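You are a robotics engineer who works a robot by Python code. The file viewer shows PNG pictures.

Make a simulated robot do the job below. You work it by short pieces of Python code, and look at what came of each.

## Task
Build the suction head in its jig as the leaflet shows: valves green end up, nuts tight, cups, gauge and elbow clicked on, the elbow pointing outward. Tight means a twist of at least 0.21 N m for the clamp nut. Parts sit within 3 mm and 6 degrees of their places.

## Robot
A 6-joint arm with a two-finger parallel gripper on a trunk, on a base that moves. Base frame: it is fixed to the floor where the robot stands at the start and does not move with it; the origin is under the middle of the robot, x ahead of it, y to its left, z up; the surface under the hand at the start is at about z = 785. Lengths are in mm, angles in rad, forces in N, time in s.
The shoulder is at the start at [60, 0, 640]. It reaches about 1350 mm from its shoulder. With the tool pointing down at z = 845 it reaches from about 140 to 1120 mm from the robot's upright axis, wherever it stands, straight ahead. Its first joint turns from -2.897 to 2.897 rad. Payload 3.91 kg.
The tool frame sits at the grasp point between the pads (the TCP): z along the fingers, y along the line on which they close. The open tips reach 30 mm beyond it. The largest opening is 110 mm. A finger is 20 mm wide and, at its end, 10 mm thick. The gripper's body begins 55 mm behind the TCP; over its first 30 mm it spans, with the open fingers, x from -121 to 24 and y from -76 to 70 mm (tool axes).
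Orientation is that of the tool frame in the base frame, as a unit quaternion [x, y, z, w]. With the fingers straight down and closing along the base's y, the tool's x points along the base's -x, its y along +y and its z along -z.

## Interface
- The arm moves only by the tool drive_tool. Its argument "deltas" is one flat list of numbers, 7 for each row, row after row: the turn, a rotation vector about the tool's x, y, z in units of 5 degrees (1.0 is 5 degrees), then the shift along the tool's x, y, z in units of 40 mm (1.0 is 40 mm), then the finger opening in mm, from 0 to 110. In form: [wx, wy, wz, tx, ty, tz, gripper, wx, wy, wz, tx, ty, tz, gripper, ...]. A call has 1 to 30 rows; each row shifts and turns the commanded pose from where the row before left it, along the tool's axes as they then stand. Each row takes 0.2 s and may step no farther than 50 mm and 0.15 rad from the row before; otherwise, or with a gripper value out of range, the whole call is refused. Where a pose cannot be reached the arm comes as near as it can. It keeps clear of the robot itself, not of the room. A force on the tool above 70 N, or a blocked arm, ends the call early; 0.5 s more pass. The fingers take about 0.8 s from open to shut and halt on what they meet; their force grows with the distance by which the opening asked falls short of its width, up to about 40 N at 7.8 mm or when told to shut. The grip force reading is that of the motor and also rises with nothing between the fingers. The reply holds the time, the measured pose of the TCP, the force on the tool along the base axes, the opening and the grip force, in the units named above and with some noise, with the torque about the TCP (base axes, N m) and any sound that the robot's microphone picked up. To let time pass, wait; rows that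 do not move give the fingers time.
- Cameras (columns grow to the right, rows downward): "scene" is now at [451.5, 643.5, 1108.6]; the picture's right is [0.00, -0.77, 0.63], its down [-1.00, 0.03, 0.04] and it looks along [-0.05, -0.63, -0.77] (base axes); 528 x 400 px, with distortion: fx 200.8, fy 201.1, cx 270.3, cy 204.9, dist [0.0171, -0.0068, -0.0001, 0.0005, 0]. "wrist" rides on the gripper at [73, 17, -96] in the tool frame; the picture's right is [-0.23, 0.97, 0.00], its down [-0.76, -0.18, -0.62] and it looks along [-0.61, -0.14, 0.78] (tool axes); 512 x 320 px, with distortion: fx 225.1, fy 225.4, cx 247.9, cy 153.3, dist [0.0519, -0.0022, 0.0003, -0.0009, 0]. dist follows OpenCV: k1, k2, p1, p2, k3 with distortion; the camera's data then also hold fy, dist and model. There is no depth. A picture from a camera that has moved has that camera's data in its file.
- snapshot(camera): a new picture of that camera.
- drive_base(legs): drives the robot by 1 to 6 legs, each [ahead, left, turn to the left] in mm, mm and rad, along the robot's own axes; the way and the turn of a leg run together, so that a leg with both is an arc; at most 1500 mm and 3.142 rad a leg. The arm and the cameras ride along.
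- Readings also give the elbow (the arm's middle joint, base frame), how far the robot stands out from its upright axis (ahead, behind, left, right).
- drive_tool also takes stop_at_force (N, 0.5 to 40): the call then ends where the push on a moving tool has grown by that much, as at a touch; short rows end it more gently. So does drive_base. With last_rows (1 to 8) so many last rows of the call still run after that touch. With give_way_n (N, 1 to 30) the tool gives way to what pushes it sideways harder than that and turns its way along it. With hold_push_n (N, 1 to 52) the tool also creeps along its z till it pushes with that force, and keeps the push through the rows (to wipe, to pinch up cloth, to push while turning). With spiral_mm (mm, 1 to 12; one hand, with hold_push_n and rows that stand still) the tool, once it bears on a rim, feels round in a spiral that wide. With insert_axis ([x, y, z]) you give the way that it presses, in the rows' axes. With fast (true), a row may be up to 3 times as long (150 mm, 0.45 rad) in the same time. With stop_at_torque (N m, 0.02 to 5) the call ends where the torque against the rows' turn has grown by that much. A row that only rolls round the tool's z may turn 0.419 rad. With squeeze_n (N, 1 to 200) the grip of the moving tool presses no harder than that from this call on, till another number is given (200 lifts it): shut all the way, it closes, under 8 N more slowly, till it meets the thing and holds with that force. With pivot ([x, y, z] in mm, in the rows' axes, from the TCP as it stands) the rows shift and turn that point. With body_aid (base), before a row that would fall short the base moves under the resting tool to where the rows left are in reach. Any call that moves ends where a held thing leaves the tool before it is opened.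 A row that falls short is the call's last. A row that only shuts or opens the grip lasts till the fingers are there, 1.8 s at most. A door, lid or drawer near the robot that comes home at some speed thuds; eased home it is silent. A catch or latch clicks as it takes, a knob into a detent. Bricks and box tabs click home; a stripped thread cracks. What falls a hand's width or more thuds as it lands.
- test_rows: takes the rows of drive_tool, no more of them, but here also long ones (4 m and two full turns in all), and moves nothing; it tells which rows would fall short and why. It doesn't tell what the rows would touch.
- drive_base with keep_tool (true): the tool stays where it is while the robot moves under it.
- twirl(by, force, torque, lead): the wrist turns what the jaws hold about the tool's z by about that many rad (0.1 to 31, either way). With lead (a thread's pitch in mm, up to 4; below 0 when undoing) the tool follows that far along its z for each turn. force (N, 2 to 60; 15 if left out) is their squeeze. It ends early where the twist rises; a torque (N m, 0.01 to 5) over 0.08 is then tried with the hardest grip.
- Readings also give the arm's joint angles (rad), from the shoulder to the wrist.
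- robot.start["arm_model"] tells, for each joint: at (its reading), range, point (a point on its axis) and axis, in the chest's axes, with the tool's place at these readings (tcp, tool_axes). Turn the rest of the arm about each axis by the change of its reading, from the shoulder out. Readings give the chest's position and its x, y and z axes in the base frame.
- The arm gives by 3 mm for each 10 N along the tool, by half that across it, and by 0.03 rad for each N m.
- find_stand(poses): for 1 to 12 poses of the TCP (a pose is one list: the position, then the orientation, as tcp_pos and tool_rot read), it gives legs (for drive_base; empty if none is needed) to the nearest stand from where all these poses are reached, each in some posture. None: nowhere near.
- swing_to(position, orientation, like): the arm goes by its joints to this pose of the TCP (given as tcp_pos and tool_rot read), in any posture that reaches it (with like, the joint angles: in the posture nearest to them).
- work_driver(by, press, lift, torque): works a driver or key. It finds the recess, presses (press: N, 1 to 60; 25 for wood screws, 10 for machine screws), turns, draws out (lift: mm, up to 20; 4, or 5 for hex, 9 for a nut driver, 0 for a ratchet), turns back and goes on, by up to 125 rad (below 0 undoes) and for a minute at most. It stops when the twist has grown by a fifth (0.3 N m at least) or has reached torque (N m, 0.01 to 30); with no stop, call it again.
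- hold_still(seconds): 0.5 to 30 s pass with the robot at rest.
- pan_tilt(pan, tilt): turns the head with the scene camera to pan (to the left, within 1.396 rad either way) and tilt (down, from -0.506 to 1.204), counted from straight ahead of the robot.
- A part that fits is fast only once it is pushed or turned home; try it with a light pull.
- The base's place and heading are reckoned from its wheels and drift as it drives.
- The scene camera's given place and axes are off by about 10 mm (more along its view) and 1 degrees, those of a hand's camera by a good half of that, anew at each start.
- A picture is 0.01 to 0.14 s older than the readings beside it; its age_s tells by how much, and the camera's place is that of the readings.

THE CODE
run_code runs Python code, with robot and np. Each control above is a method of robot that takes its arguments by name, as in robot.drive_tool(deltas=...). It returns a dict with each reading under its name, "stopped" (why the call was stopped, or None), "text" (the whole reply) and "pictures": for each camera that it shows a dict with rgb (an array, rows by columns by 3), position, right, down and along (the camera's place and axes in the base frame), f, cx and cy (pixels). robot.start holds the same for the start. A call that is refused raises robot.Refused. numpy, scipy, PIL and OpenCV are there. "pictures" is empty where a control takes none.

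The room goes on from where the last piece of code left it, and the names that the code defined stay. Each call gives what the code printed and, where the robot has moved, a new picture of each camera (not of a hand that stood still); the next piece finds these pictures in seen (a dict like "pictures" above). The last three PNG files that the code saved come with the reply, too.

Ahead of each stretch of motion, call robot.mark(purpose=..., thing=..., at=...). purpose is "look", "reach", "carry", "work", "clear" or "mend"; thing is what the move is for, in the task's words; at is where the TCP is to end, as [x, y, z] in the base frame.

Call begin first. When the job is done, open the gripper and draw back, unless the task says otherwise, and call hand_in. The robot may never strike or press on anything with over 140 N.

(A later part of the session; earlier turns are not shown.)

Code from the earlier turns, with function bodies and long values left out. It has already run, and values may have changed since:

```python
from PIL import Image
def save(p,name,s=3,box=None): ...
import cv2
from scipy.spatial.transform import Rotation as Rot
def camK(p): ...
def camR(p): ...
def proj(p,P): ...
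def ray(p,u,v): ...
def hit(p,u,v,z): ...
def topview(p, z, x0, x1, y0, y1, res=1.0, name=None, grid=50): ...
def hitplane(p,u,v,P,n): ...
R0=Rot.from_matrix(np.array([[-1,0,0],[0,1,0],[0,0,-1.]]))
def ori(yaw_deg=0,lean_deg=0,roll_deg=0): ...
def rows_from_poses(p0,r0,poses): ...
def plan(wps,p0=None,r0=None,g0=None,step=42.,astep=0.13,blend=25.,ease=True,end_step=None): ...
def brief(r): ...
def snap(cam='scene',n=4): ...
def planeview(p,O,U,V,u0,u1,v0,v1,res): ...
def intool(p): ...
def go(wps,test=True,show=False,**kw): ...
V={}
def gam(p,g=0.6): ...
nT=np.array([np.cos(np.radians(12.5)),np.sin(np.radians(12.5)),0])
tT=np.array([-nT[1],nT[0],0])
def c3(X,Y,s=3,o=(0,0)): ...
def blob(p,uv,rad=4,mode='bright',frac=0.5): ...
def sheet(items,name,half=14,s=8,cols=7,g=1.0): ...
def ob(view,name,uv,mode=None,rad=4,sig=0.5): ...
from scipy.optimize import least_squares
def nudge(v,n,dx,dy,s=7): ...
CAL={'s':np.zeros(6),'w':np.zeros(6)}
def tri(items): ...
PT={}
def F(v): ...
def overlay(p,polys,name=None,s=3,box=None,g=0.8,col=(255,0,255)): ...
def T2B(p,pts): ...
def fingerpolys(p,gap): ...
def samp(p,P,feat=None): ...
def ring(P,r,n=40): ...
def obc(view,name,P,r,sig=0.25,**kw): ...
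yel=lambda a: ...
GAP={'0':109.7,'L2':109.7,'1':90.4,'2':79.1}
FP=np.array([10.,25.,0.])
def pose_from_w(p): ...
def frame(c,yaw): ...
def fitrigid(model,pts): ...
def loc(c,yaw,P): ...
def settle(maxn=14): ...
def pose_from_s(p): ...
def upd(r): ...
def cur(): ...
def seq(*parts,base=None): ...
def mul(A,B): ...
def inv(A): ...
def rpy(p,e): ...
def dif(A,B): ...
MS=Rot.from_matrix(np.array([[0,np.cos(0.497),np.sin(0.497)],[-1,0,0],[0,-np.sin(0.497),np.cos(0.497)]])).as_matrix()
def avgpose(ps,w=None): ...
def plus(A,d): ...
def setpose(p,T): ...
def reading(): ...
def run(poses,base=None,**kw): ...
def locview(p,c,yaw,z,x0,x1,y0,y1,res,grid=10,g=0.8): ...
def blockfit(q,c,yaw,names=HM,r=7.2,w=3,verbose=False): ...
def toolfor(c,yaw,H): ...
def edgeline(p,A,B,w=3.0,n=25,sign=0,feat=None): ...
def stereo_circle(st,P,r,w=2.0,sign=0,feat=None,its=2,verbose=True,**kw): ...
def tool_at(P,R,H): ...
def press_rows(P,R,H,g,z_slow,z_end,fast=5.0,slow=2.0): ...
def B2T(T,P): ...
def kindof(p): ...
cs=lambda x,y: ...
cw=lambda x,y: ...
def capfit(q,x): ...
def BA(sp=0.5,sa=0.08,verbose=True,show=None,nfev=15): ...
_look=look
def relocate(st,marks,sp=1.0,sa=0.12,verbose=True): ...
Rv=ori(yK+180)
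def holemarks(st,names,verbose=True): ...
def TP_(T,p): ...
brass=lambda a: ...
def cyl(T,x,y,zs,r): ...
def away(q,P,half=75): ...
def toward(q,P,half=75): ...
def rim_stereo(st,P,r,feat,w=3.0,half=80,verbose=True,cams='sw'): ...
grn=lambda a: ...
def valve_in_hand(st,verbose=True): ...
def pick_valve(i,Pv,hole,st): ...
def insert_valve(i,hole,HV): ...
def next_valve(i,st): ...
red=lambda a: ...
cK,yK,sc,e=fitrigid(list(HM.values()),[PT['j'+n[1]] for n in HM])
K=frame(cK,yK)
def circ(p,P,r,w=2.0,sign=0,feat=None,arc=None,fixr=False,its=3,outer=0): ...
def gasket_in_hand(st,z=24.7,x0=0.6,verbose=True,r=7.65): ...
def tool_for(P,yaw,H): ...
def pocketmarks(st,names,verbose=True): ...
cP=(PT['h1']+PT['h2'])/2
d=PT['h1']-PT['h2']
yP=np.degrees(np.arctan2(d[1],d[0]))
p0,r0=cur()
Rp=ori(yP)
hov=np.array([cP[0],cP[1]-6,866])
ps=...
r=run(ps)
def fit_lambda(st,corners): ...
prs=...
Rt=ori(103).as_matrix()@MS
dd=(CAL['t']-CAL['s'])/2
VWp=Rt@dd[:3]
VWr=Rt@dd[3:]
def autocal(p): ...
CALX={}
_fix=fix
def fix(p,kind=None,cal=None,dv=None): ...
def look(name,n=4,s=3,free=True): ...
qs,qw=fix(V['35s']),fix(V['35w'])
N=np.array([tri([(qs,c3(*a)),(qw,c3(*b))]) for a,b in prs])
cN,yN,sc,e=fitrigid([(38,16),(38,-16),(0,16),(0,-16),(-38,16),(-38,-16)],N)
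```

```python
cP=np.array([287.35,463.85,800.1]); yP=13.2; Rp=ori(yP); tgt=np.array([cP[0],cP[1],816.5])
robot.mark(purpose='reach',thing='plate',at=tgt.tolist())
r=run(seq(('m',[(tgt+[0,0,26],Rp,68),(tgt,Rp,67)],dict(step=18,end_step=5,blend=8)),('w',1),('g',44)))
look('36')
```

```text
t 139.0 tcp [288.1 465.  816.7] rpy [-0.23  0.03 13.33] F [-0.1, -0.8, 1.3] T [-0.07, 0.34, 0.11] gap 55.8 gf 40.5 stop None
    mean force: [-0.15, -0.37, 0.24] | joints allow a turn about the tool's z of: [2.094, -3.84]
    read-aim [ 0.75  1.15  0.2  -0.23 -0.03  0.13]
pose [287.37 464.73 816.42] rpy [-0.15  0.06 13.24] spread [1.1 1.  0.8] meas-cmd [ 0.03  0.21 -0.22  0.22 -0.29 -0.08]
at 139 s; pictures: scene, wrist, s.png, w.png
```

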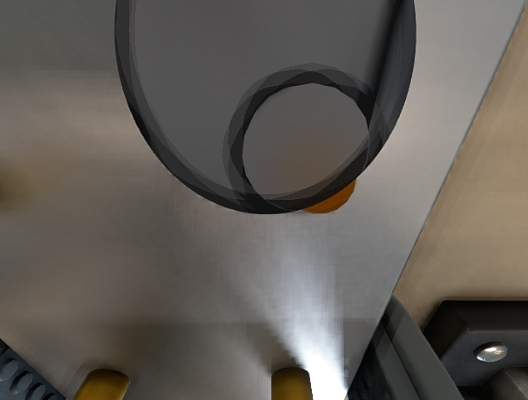

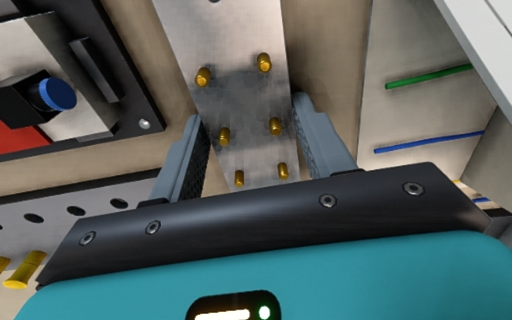

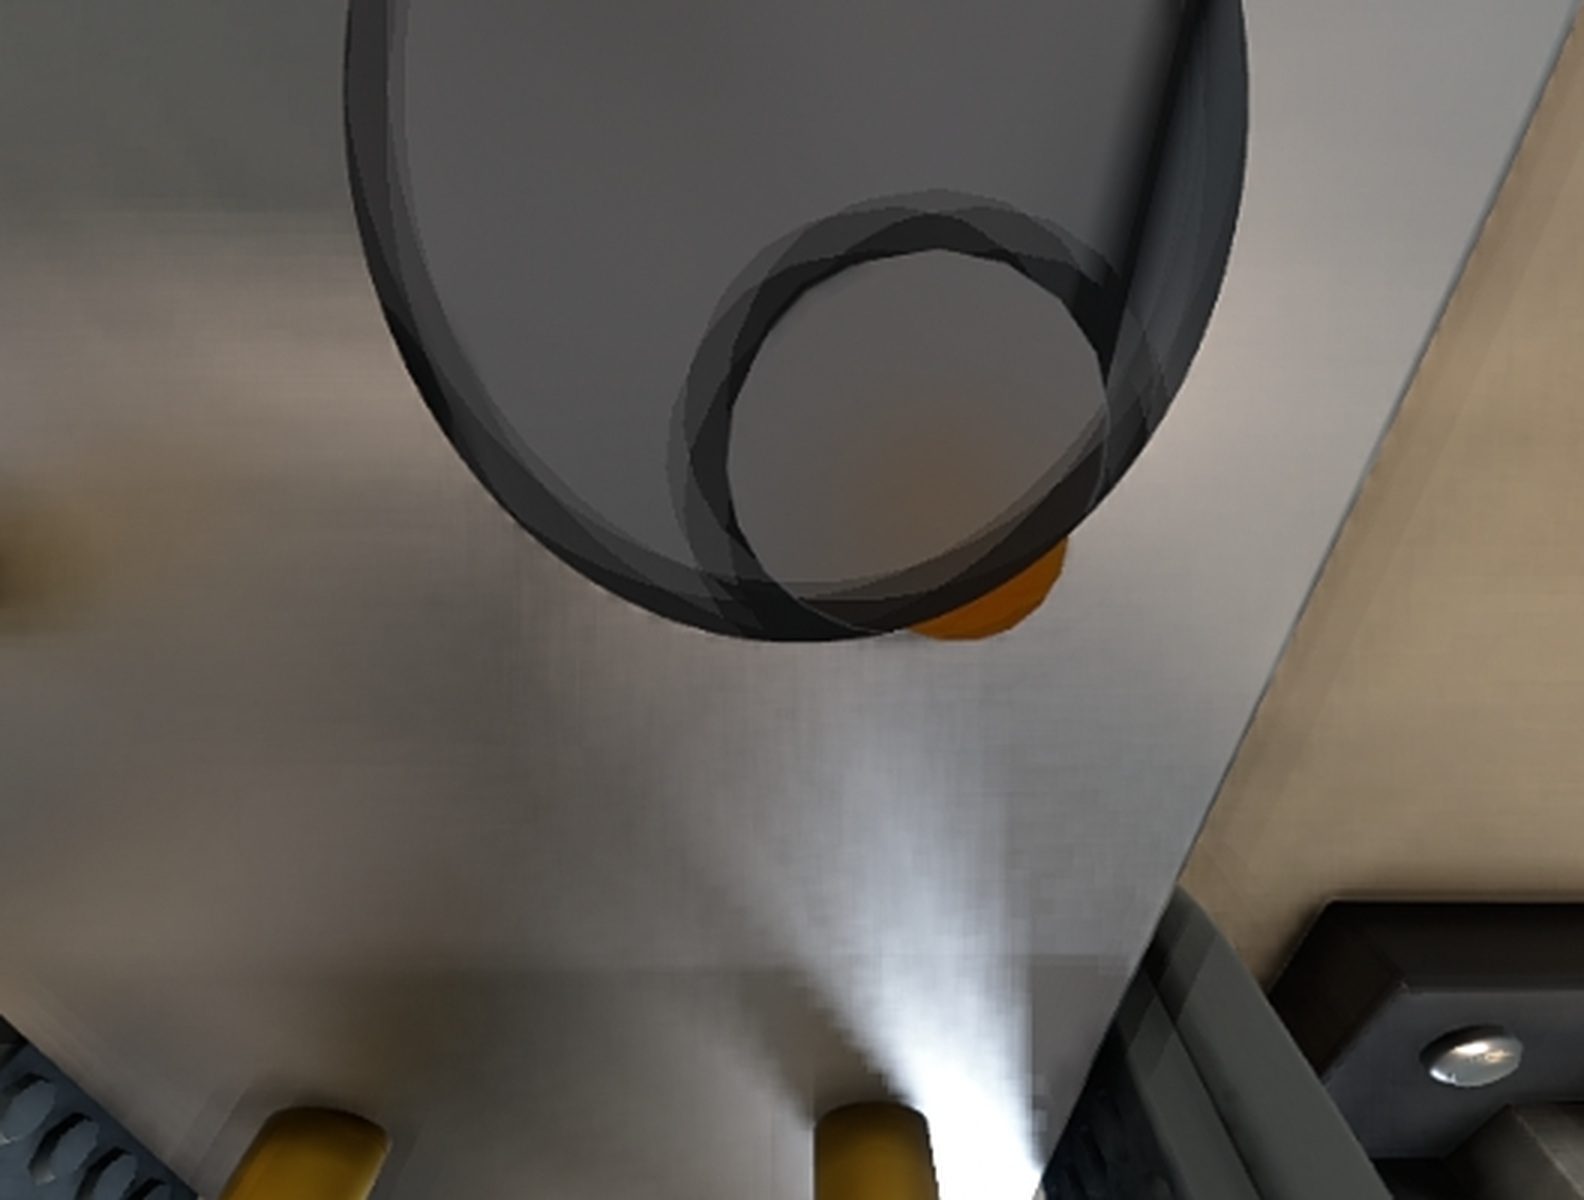

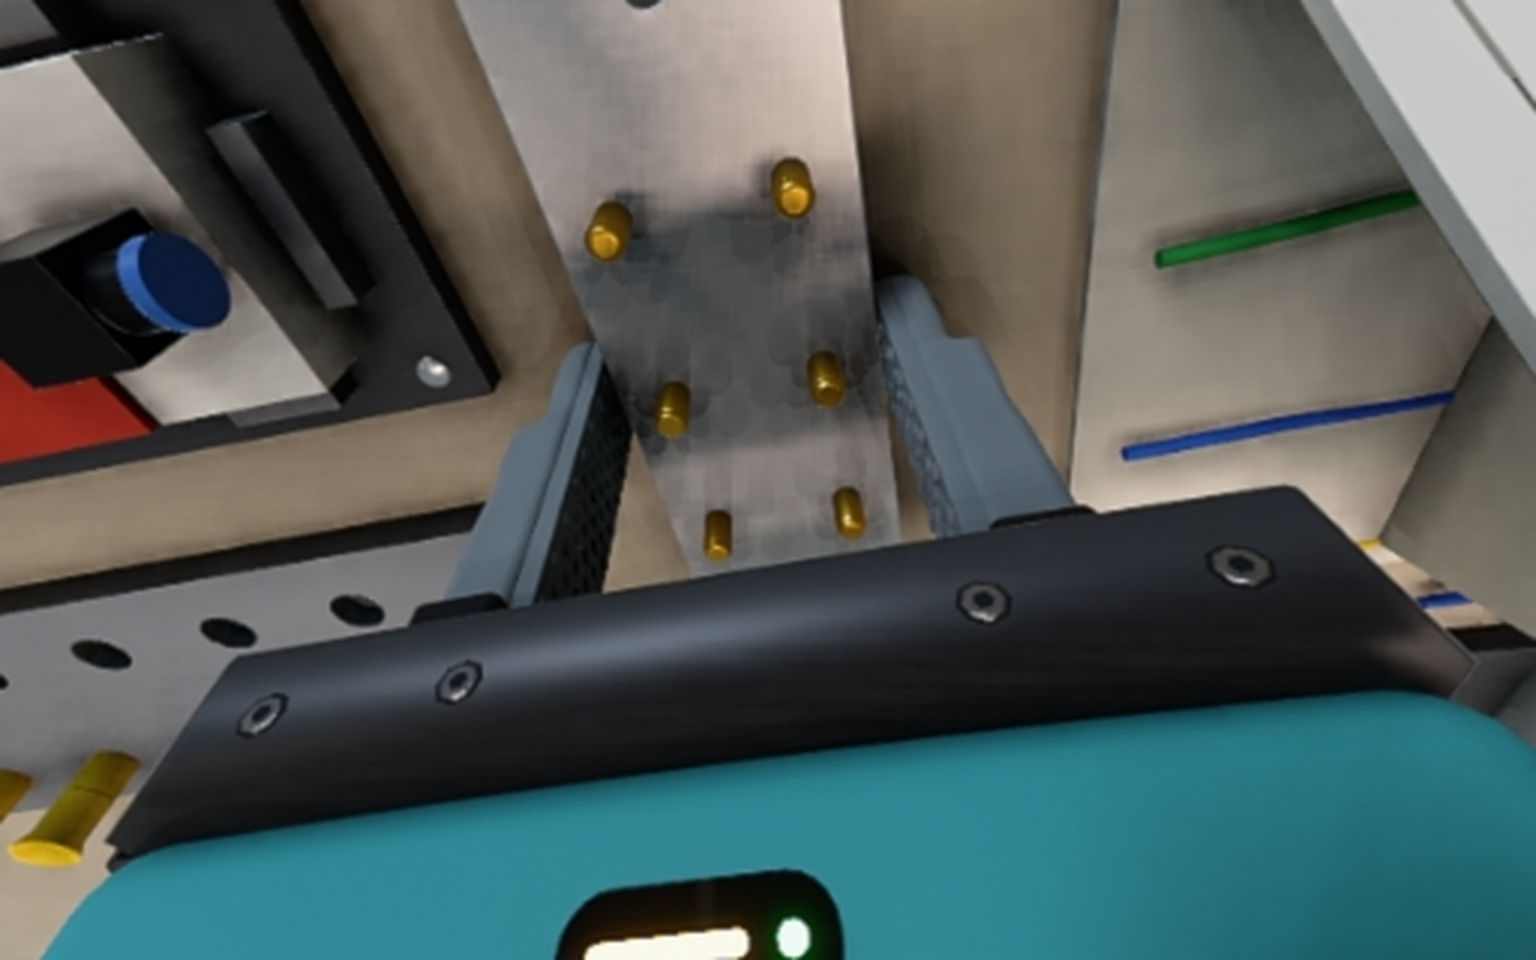

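```python
T=V['36w']['tcp']; HP0=mul(inv(T),(cP,ori(yP))); print(HP0[0],HP0[1].as_rotvec(degrees=True))
HP0=(np.array([HP0[0][0],0,HP0[0][2]]),Rot.identity())
hov=tool_for([cK[0],cK[1],867],yK+180,HP0); p0,r0=cur()
ps=seq(('m',[(p0+[0,-2,74],r0,44),((288,400,893),ori(yP+8),44),(hov[0]+[0,0,10],ori(yK+177),44),(hov[0],hov[1],44)],dict(step=36,astep=0.13,end_step=5,blend=16)),('w',1))
print(len(ps),robot.test_rows(deltas=rows_from_poses(*cur(),ps))['text'])
robot.mark(purpose='carry',thing='plate',at=hov[0].tolist())
r=run(ps)
look('37')
```

```text
[ 0.20046531 -0.80710697 16.32231346] [-0.14600352 -0.05619036  0.03925136]
20 every row is in reach
t 143.9 tcp [284.4 261.1 882.1] rpy [ -0.39  -0.61 102.66] F [-0.7, 0.7, -2.4] T [-0.01, 0.0, 0.02] gap 55.7 gf 40.5 stop None
    joints allow a turn about the tool's z of: [3.84, -1.92]
    read-aim [-0.61 -0.93 -1.22  0.68 -0.25 -0.38]
pose [284.74 260.97 882.63] rpy [ -0.29  -0.33 102.79] spread [0.4 1.3 0.9] meas-cmd [-1.51 -2.18 -2.8   0.83 -0.61 -0.46]
at 144 s; pictures: scene, wrist, s.png, w.png
```

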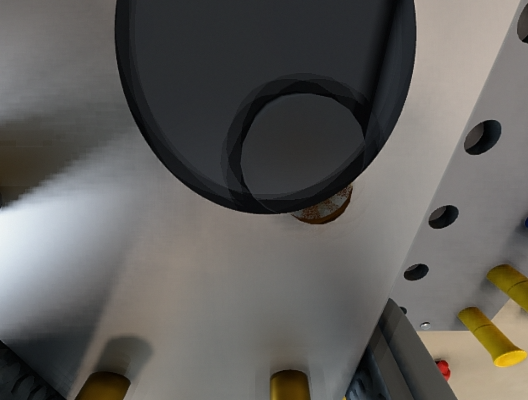

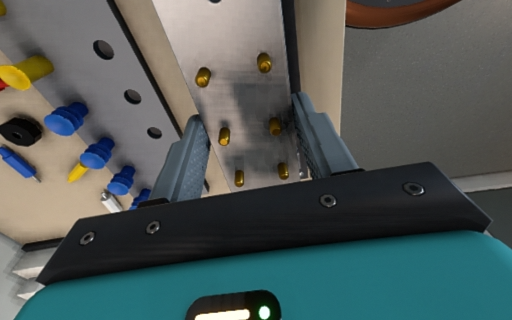

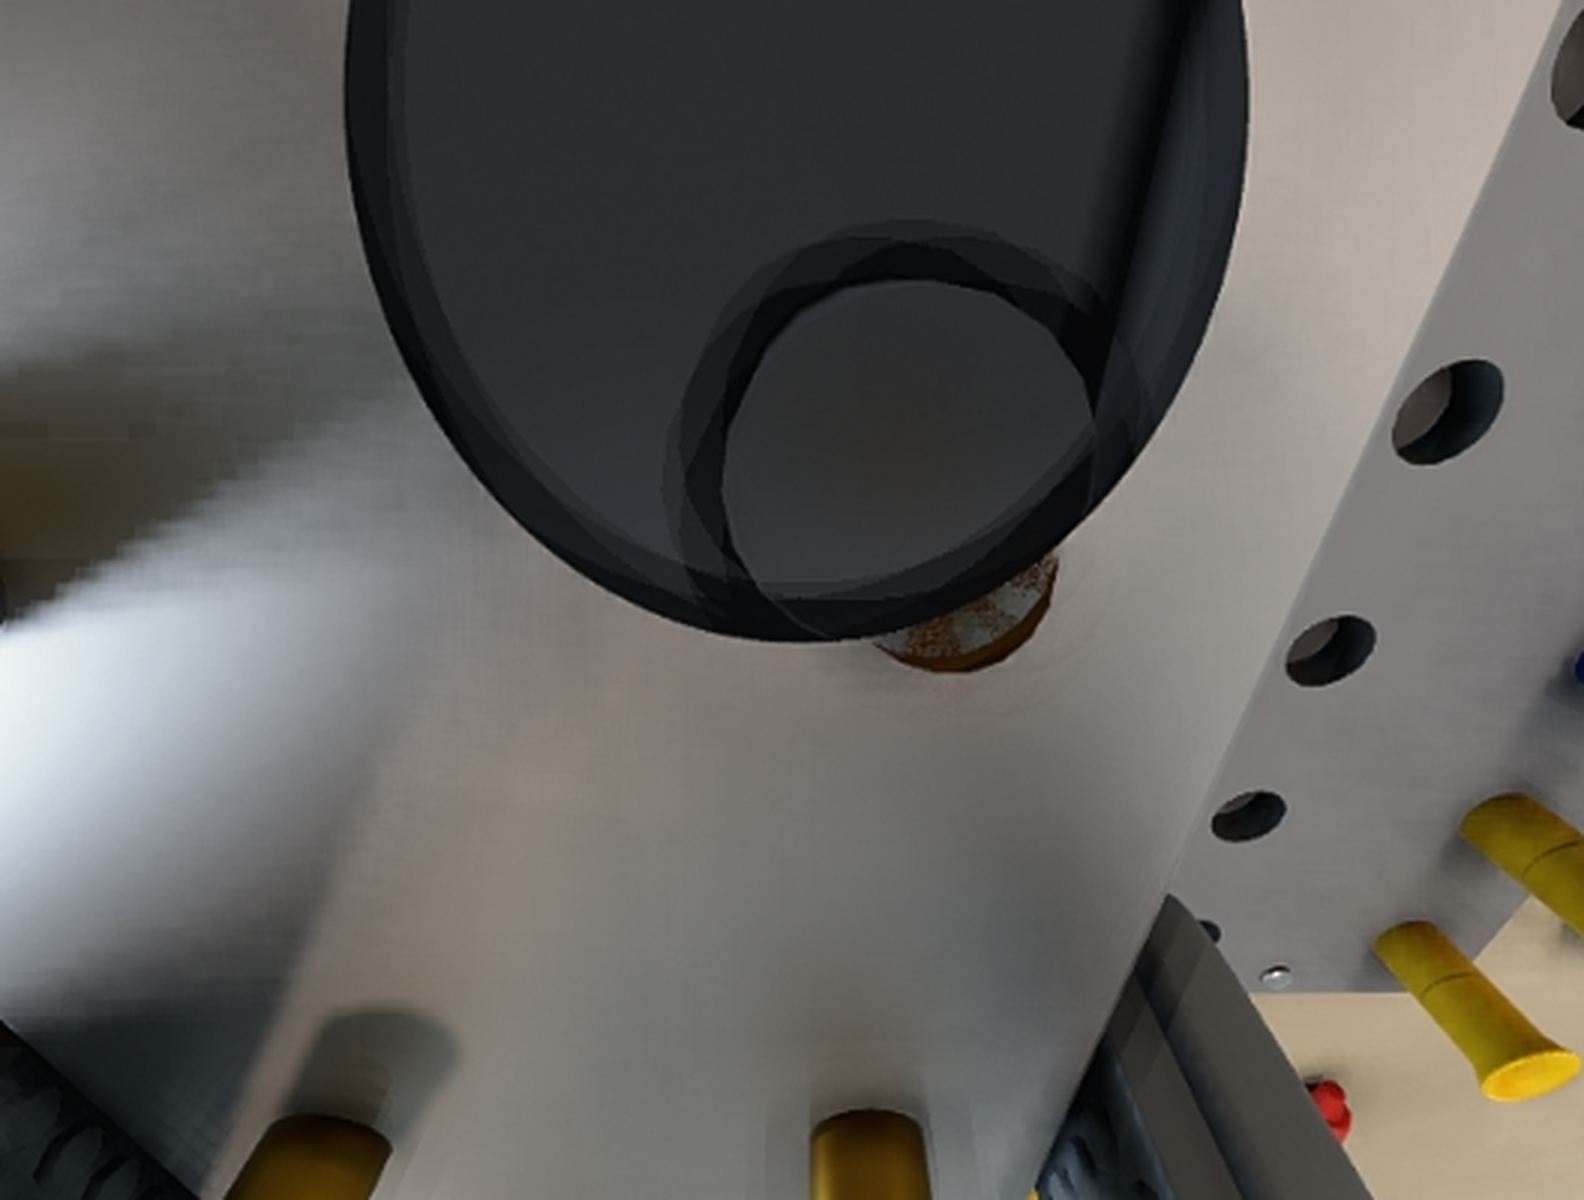

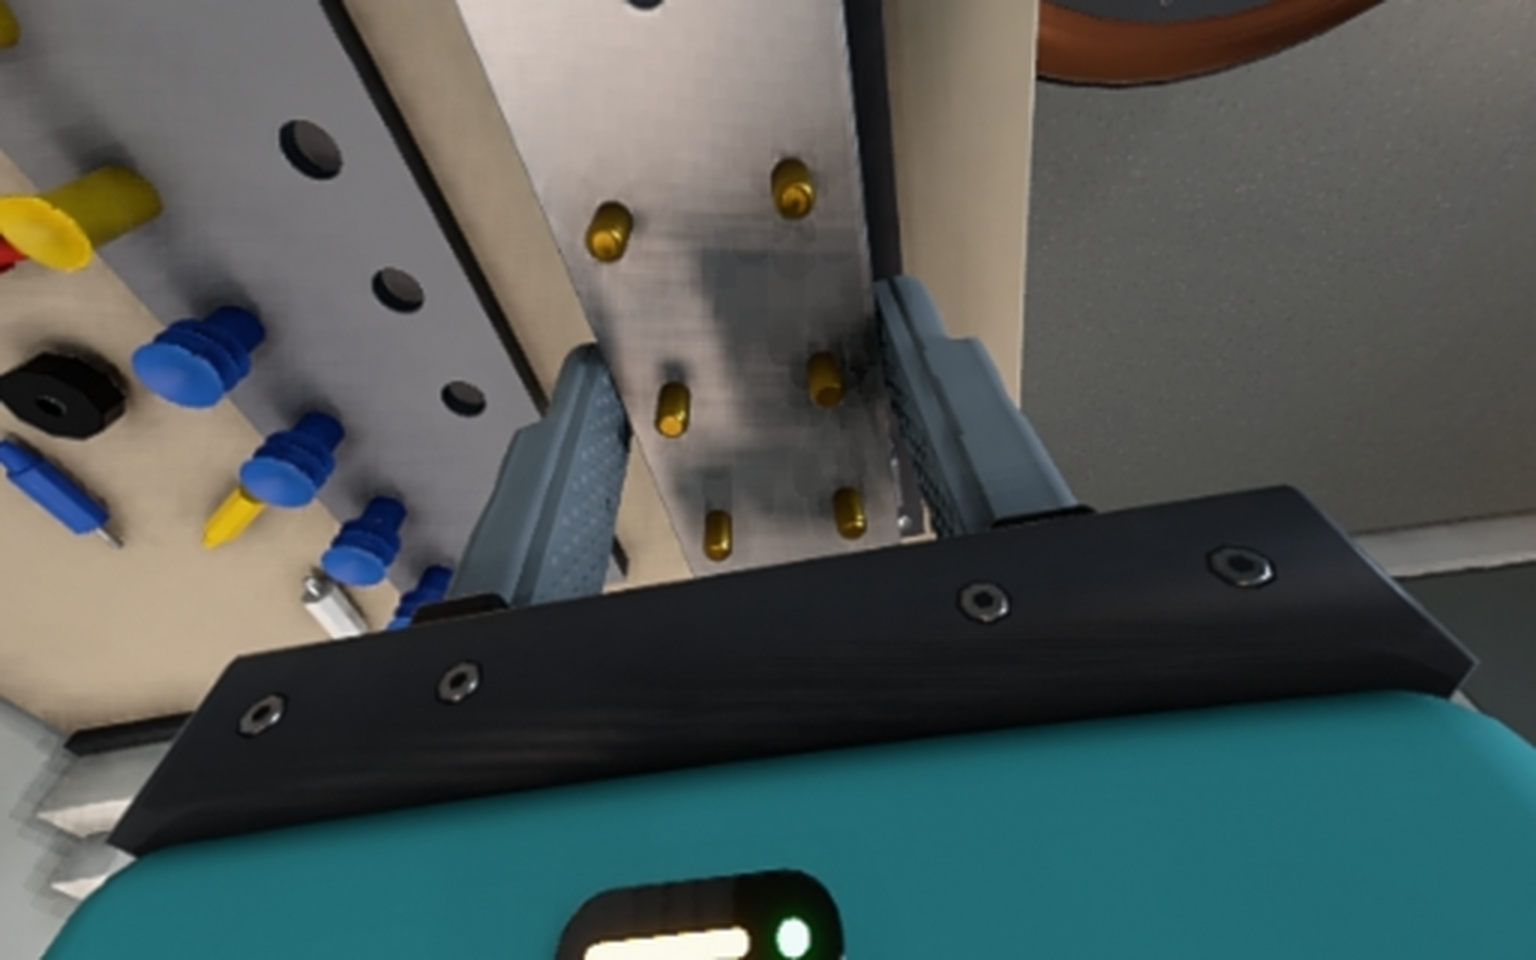

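```python
T=relocate('37',pocketmarks('37',{'s':'456','w':'345'}))
def brassblob(q,P,rad=14):
    im=q['rgb'].astype(np.float32); f=((im[...,0]-im[...,2])/(im.sum(2)+30)).astype(np.float32); u,v=proj(q,P)[0]
    g=np.arange(-rad*6,rad*6+1)/6; X,Y=np.meshgrid(g+u,g+v); a=cv2.remap(f,X.astype(np.float32),Y.astype(np.float32),cv2.INTER_CUBIC)
    m=(a>0.2).astype(np.uint8); n,lab=cv2.connectedComponents(m); k=np.bincount(lab[m>0]).argmax(); mm=(lab==k).astype(np.uint8)
    hull=cv2.convexHull(cv2.findNonZero(mm)); M=cv2.moments(hull); return np.array([u+g[0]+M['m10']/M['m00']/6,v+g[0]+M['m01']/M['m00']/6])
def plate_in_hand(st,v0,verbose=True,useedges=True):
    qs,qw=fix(V[st+'s']),fix(V[st+'w']); T=qs['tcp']
    PW=lambda v,m:TP_(T,v[:3]+Rot.from_rotvec(v[3:],degrees=True).apply(np.array(m,float)))
    v0=np.array(v0,float); obs=[]
    for x in (-38,0,38):
        for y in (-16,16): obs.append((qw,(x,y,-5.3),brassblob(qw,PW(v0,(x,y,-5.3))),0.35))
    lines=[]
    if useedges:
        for q,y,xa,xb in ((qw,28,15,62),(qw,-28,15,62),(qs,-28,-42,-22)):
            A,B=PW(v0,(xa,y,0)),PW(v0,(xb,y,0)); o,e=edgeline(q,A,B,w=1.5); d=(B-A)/np.linalg.norm(B-A); nr=np.array([-d[1],d[0],0])
            if e<0.12: lines+=[(q,y,xa,proj(q,A+o[0]*nr)[0]),(q,y,xb,proj(q,B+o[1]*nr)[0])]
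        c=circ(qw,PW(v0,(70,0,0)),3.7,w=1.5,sign=1,fixr=True,arc=away(qw,PW(v0,(0,0,0)),45))
        if c: obs.append((qw,(70,0,0),proj(qw,c[0])[0],0.6))
        for y in (-16,16):
            P=PW(v0,(0,y,0)); c=circ(qs,P,3.4,w=1.5,sign=-1,feat=lambda a:(a[...,0]-a[...,2])/(a.sum(2)+30),fixr=True,arc=toward(qs,P,70))
            if c: obs.append((qs,(0,y,0),proj(qs,c[0])[0],1.0))
    def f(v):
        out=[(proj(q,PW(v,m))[0]-uv)/sg for q,m,uv,sg in obs]
        for q,y,x,uv in lines:
            a,b=proj(q,[PW(v,(x-1.5,y,0)),PW(v,(x+1.5,y,0))]); d=(b-a)/np.linalg.norm(b-a); out.append([(d[0]*(uv-a)[1]-d[1]*(uv-a)[0])/(0.3 if q is qw else 1.0)])
        out.append(v[3:]/[0.3,0.5,1.0]); return np.concatenate(out)
    s=least_squares(f,v0,loss='soft_l1',f_scale=1.5)
    if verbose: print(st,'plate in hand',s.x.round(2),'res',s.fun.round(1))
    return (s.x[:3],Rot.from_rotvec(s.x[3:],degrees=True))
Ht=mul(inv(V['35w']['tcp']),(cP,ori(yP))); print('expected in 35',Ht[0].round(2),Ht[1].as_rotvec(degrees=True).round(2))
plate_in_hand('35',np.r_[Ht[0],0,0,0],useedges=False)
plate_in_hand('36',[0.2,0,16.3,0,0,0]); HP=plate_in_hand('37',[0.2,0,16.3,0,0,0])
Pp=mul(T,HP); print('plate',loc(cK,yK,Pp[0]),(Pp[1]*R0.inv()).as_euler('xyz',degrees=True)-[0,0,yK+180])
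```

```text
s 4 [-0.9   0.76  0.  ] 7.34 0.06
s 5 [-0.54  0.99  0.  ] 7.28 0.06
skip s 6 (np.float64(9.066056395486862), 0.16710657313059052)
w 3 [-1.77  0.34  0.  ] 7.18 0.06
w 4 [-1.47  0.44  0.  ] 7.21 0.06
w 5 [-1.36  0.7   0.  ] 7.25 0.04
relocated by [ 0.18 -1.09 -0.64  0.01  0.02 -0.11] res [0.1 0.1 0.2 0.1 0.1]
expected in 35 [-2.57  6.41 66.63] [-0.29  0.16 -0.03]
35 plate in hand [-2.64  6.39 65.92 -0.02  0.09 -0.01] res [ 0.1  0.2 -0.1 -0.2  0.2  0.2 -0.2  0.2  0.2 -0.2 -0.2 -0.1 -0.1  0.2 -0. ]
36 plate in hand [-0.75  0.15 16.01 -0.64 -0.25 -0.23] res [ 0.9 -1.3  0.1 -0.8  1.3 -0.5 -0.7 -0.2  0.6 -0.1 -1.3 -0.  -0.7 -1.9 -1.4 -0.5 -0.3 -1.9  1.1  4.4  0.8  0.4 -2.1 -0.5 -0.2]
37 plate in hand [-0.77  0.14 15.98 -0.28  0.08 -0.08] res [ 0.2 -1.3 -0.6 -1.1  0.5 -1.  -0.3 -0.6  0.6  0.4 -0.8  0.7 -2.  -0.2 -2.5 -0.4  0.   0.5  0.3  1.  -0.9  0.2 -0.1]
plate [ 1.0051948  -0.63328119 56.0754165 ] [ 0.00584613 -0.27100865 -0.27969188]
at 144 s; pictures: none, as the robot has not moved
```

```python
c0=K([0.0,0.0,0]); tf=lambda z:tool_for([c0[0],c0[1],z],yK+180,HP)
robot.mark(purpose='carry',thing='plate',at=tf(831.6)[0].tolist())
r=run(seq(('m',[(*tf(863),44)],dict(step=2,ease=False)),('m',[(*tf(855),44)],dict(step=2.1,ease=False)),('m',[(*tf(845),44)],dict(step=3.5,ease=False)),('m',[(*tf(828),44)],dict(step=2.5,ease=False))),stop_at_force=8)
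look('38',free=False,s=0); T=relocate('38',pocketmarks('38',{'s':'45','w':'345'})); H2=plate_in_hand('38',np.r_[HP[0],0,0,0])
Pp=mul(T,H2); print('plate',loc(cK,yK,Pp[0]),(Pp[1]*R0.inv()).as_euler('xyz',degrees=True)-[0,0,yK+180])
save(V['38w'],'w.png',3)
```

```text
t 147.4 tcp [285.  262.  846.6] rpy [ -0.16   0.02 103.24] F [1.4, -0.2, 4.0] T [-0.06, 0.09, -0.05] gap 55.7 gf 40.4 stop None
    joints allow a turn about the tool's z of: [3.84, -1.92]
    read-aim [-0.3   0.93  2.62 -0.12  0.09  0.28]
pose [285.08 262.3  846.82] rpy [ -0.24   0.08 103.21] spread [0.3 0.8 0.6]
s 4 [-1.48 -0.5   0.  ] 7.15 0.03
s 5 [-1.74 -0.36  0.  ] 7.16 0.09
w 3 [-1.29 -0.49  0.  ] 7.1 0.07
w 4 [-1.3  -0.37  0.  ] 7.21 0.05
w 5 [-1.25 -0.28  0.  ] 7.18 0.04
relocated by [ 0.45 -1.05  0.17  0.   -0.01 -0.12] res [0.1 0.2 0.1 0.1 0.1]
38 plate in hand [-0.79  0.19 15.99 -0.35 -0.13 -0.02] res [ 0.2 -1.1 -0.6 -0.7  0.7 -1.3 -0.2 -0.4  1.1 -0.1 -0.4  0.6 -2.4 -0.5 -2.8 -0.6 -0.  -0.1  1.3  2.1  1.2 -0.5 -1.2 -0.3 -0. ]
plate [-0.08960973  0.21844116 21.05624533] [ 0.10236422 -0.04890306  0.06832543]
at 147 s; pictures: scene, wrist, w.png
```

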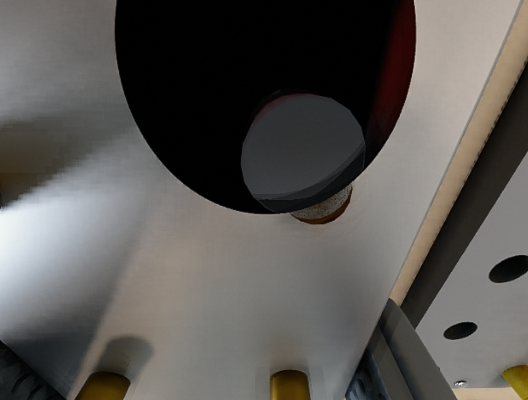

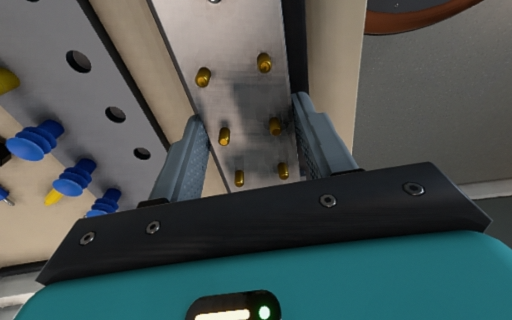

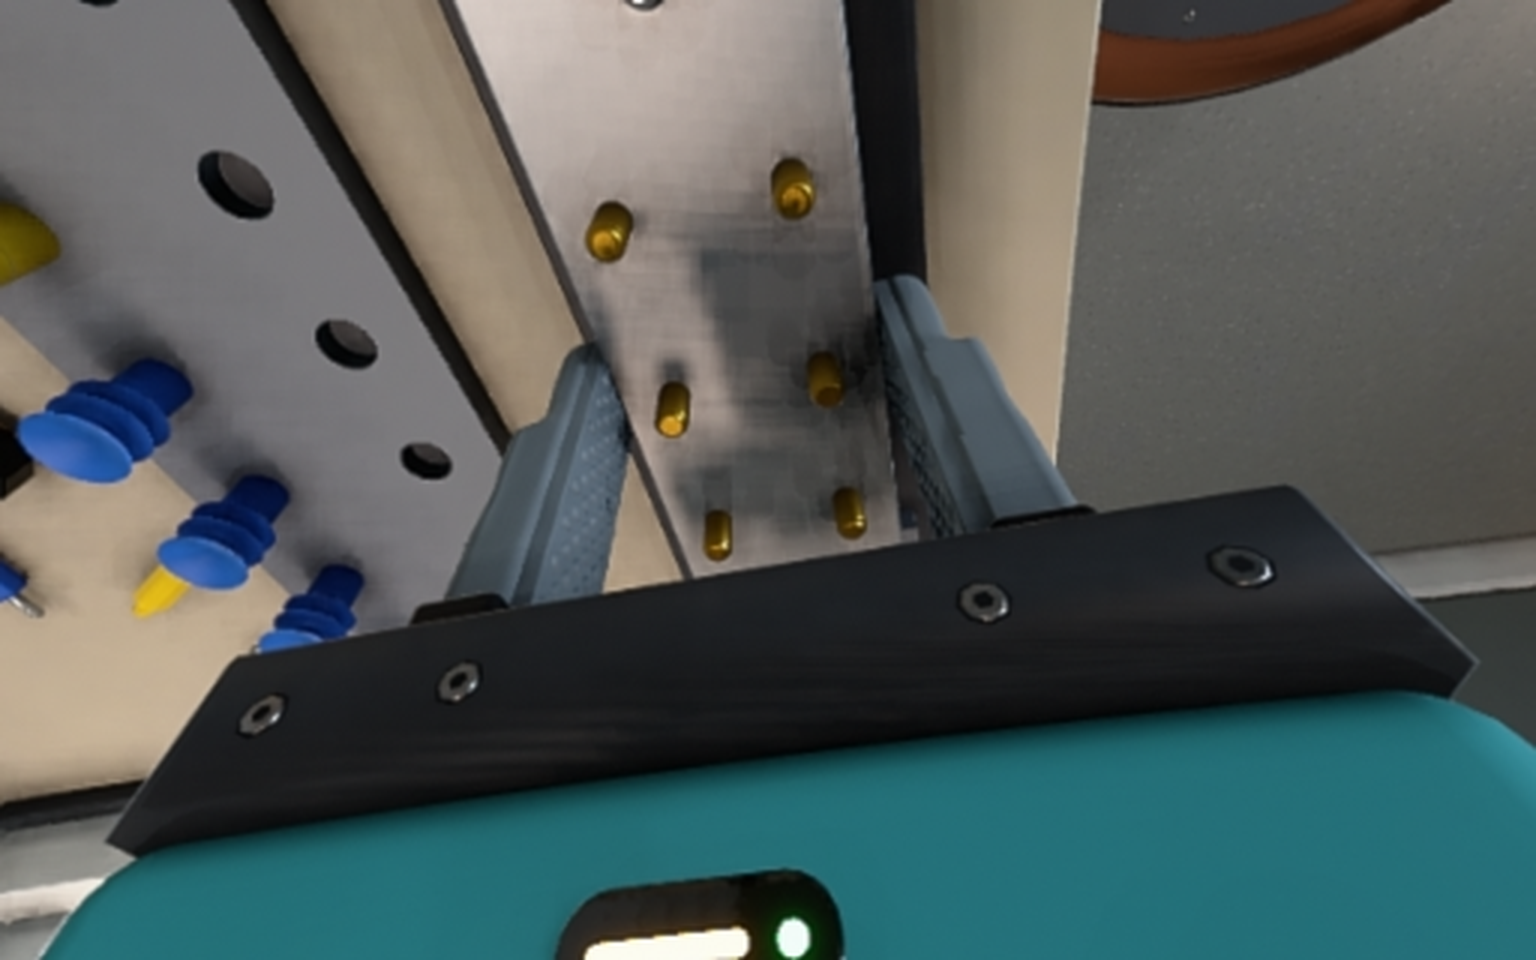

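```python
cPl=Pp[0].copy(); yPl=yK+0.05
ims=[]
for v in ('21s','35s','22w','36w'):
    q=F(v); S=K([-70,0,0]); d=S-q['position']; d[2]=0; d/=np.linalg.norm(d); U=np.array([-d[1],d[0],0])
    qq=dict(q); qq['rgb']=gam(q,0.8); im=np.ascontiguousarray(planeview(qq,S-2.9*d,U,np.array([0,0,1.]),-7,7,0,36,0.04))
    for z in range(0,36): cv2.line(im,(0,int((36-z)/0.04)),(12 if z%5 else 30,int((36-z)/0.04)),(255,0,255),1)
    ims.append(im)
Image.fromarray(np.hstack(ims)).save('a.png')
save(gam(V['21s'],0.8),'b.png',10,(75,110,195,195))
```

```text
at 147 s; pictures: a.png, b.png
```

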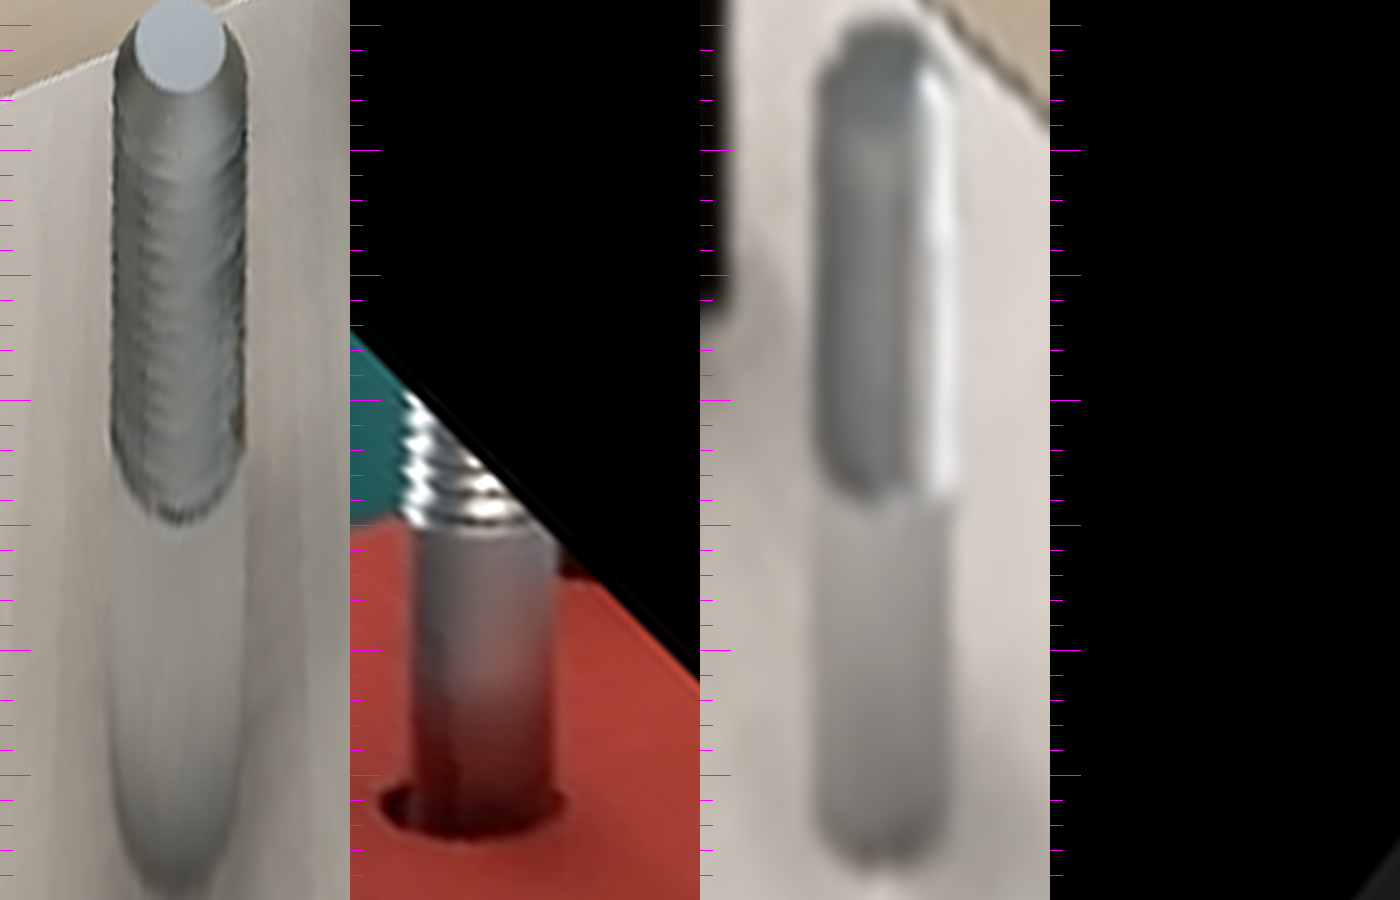

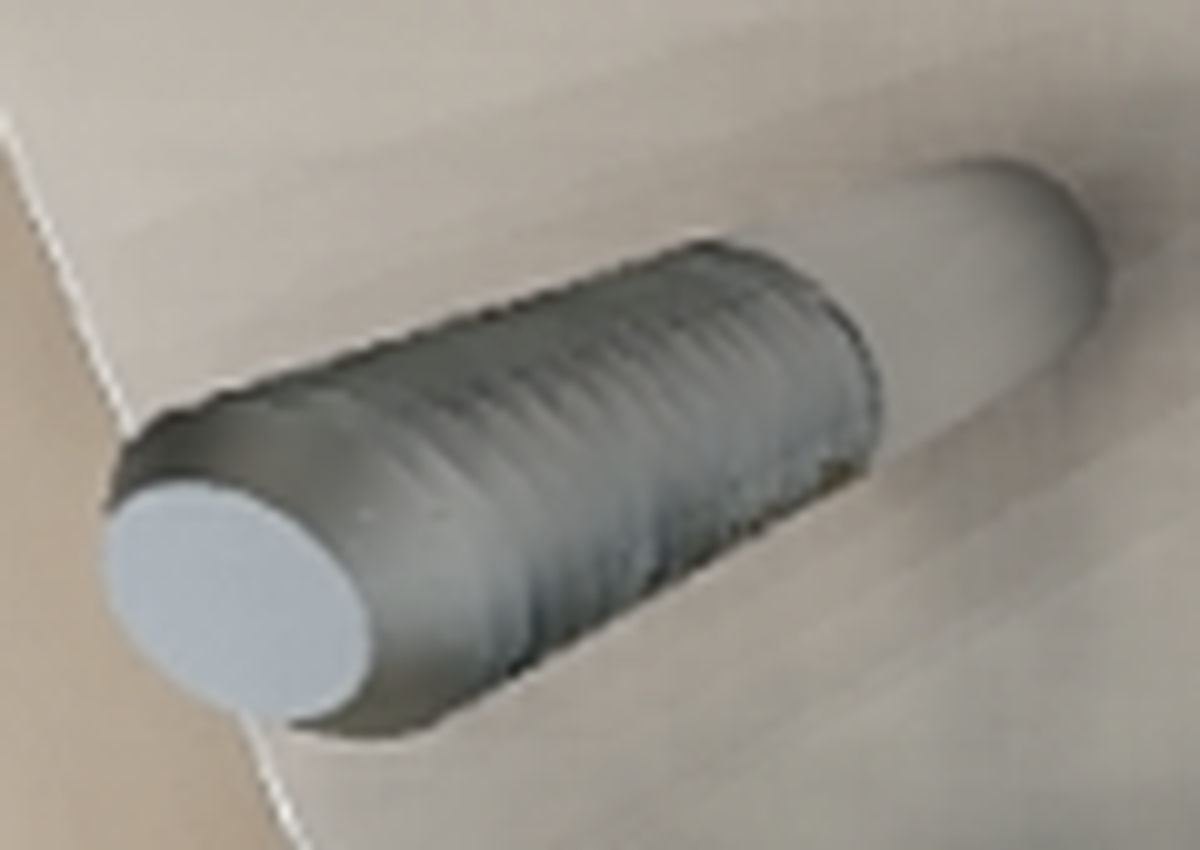

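```python
p0,r0=cur(); hov=np.array([506.6,314.9,852])
robot.mark(purpose='clear',thing='plate',at=(p0+[0,0,30]).tolist())
run(seq(('g',68)))
robot.mark(purpose='reach',thing='nut 1',at=hov.tolist())
r=run(seq(('m',[(p0+[0,0,42],r0,68),(hov+[-10,-2,32],Rv,44),(hov,Rv,44)],dict(step=40,end_step=6,blend=16)),('w',1)))
look('39',s=0); save(gam(V['39s'],0.45),'s.png',5,(110,130,380,330)); save(gam(V['39w'],0.45),'w.png',8,(180,50,320,160))
```

```text
t 148.3 tcp [284.7 261.8 846.9] rpy [ -0.25  -0.05 103.24] F [0.6, -0.5, 0.9] T [-0.01, -0.04, -0.02] gap 67.8 gf 0.1 stop None
    mean force: [0.14, 0.14, -0.83] | joints allow a turn about the tool's z of: [3.84, -1.92]
    read-aim [-0.84  0.55 -0.09  0.13  0.03  0.15]
t 151.7 tcp [506.  315.7 849.7] rpy [  0.14  -0.18 103.23] F [0.1, 0.5, 0.5] T [0.01, -0.02, -0.01] gap 44.3 gf 0.1 stop None
    joints allow a turn about the tool's z of: [4.189, -1.745]
    read-aim [-0.6   0.8  -2.3   0.14  0.18  0.22]
pose [506.76 315.82 849.44] rpy [  0.11  -0.07 103.12] spread [1.7 0.1 0.9] meas-cmd [-0.46 -1.54 -0.91  0.67 -0.25 -0.05]
at 152 s; pictures: scene, wrist, s.png, w.png
```

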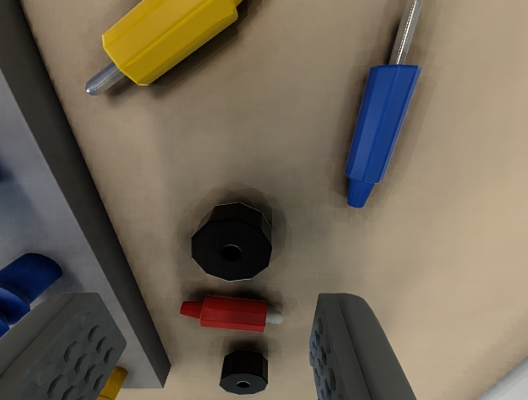

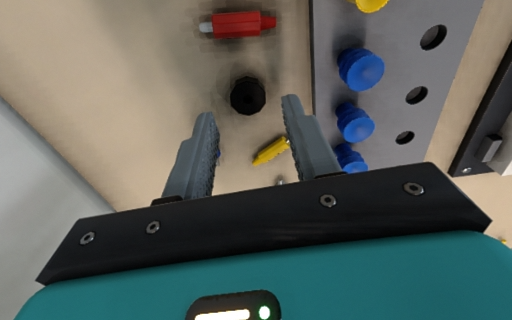

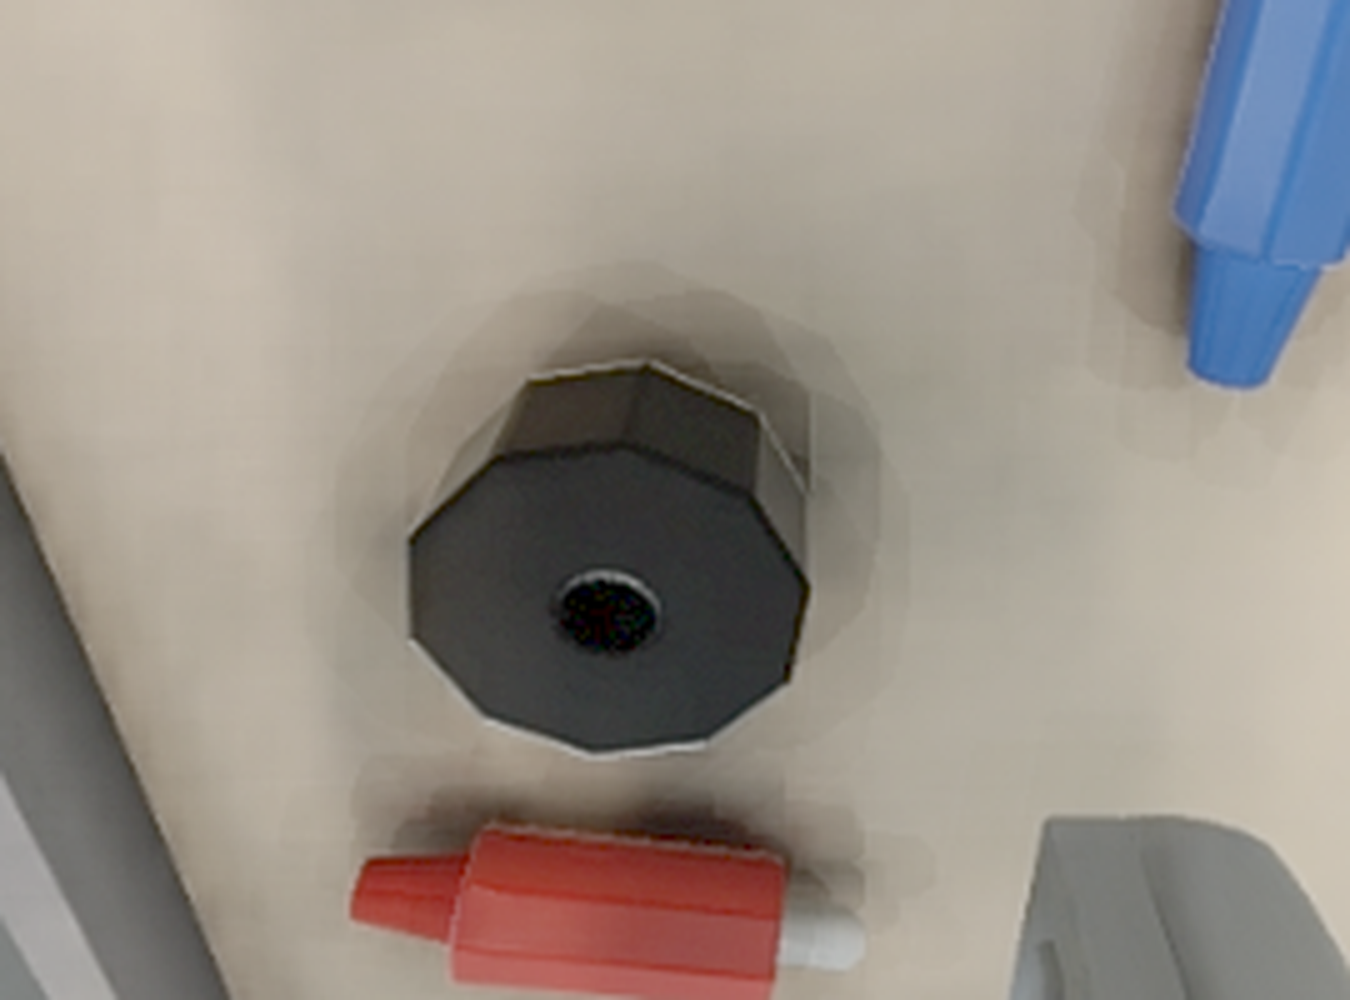

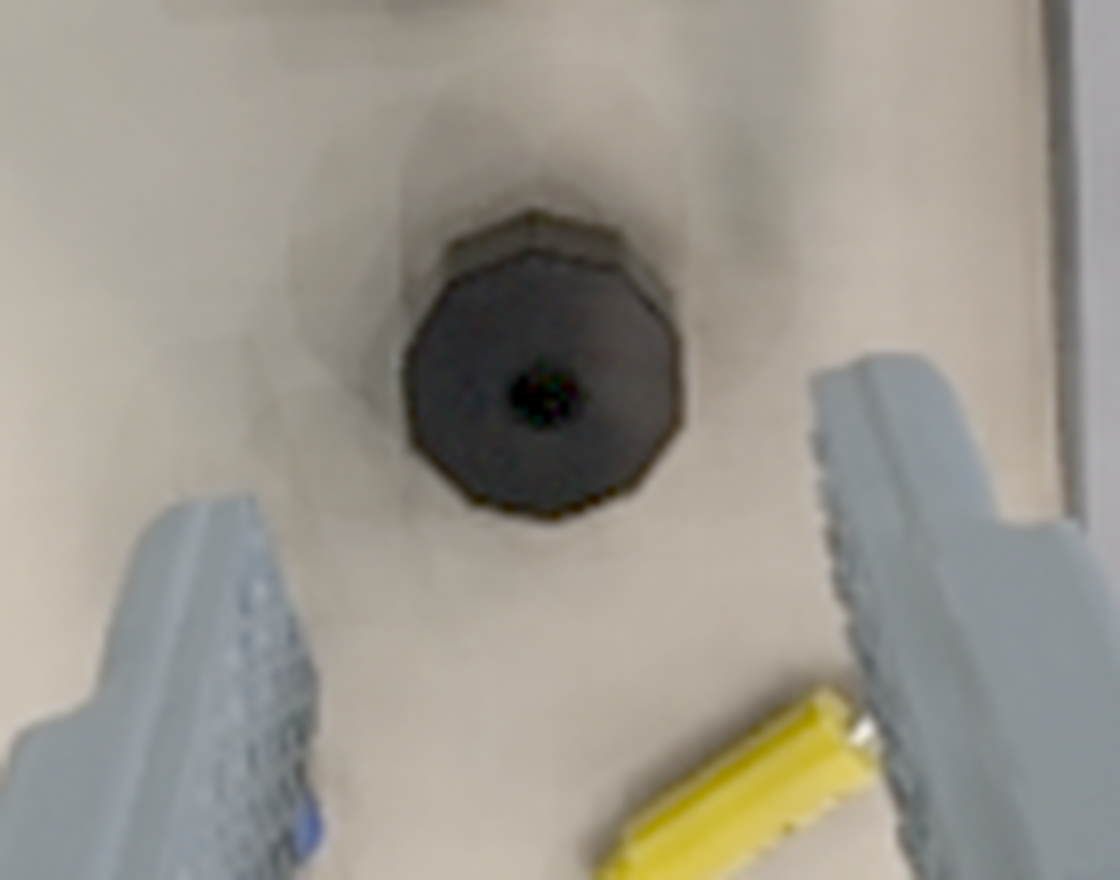

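```python
qs,qw=fix(V['39s']),fix(V['39w']); T=qs['tcp']
cs=lambda x,y:c3(x,y,5,(110,130)); cw=lambda x,y:c3(x,y,8,(180,50))
N1=tri([(qs,cs(607,613)),(qw,cw(545,398))]); print(N1)
vs=[(627,444),(752,493),(811,588),(791,682),(708,743),(596,753),(485,716),(409,639),(408,541),(494,456)]
E=np.array([hit(qs,*cs(*v),N1[2]) for v in vs]); c=E.mean(0); d=E-c; ang=np.degrees(np.arctan2(d[:,1],d[:,0])); print(c,np.linalg.norm(d,axis=1).round(2),(ang%36).round(1))
a0=np.degrees(np.angle(np.exp(1j*np.radians(ang*10)).mean()))/10; print('vertex angle',a0)
for uv,i in (((650,363),0),((759,414),1),((528,380),9)):
    r_=ray(qs,*cs(*uv)); o=qs['position']; s=((E[i]-o)[:2]@r_[:2])/(r_[:2]@r_[:2]); print('bottom z',(o+s*r_).round(2))
save(np.hstack([gam(V['17s'],0.45)[335:400,400:490],gam(V['20s'],0.45)[312:377,438:528]]),'a.png',8)
save(np.hstack([gam(V['39s'],0.45)[335:400,200:290],gam(V['2s'],0.45)[172:237,385:475]]),'b.png',8)
```

```text
[506.64531301 314.90105865 798.2873544 ]
[506.92681582 314.94315226 798.2873544 ] [13.69 13.95 13.84 13.86 13.91 13.64 13.74 14.1  13.88 13.98] [22.5 23.  23.  22.7 22.4 23.  22.6 23.4 24.  21.5]
vertex angle -13.200676416407347
bottom z [505.88 328.59 787.57]
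bottom z [514.23 326.92 788.48]
bottom z [497.87 325.78 788.68]
at 152 s; pictures: a.png, b.png
```

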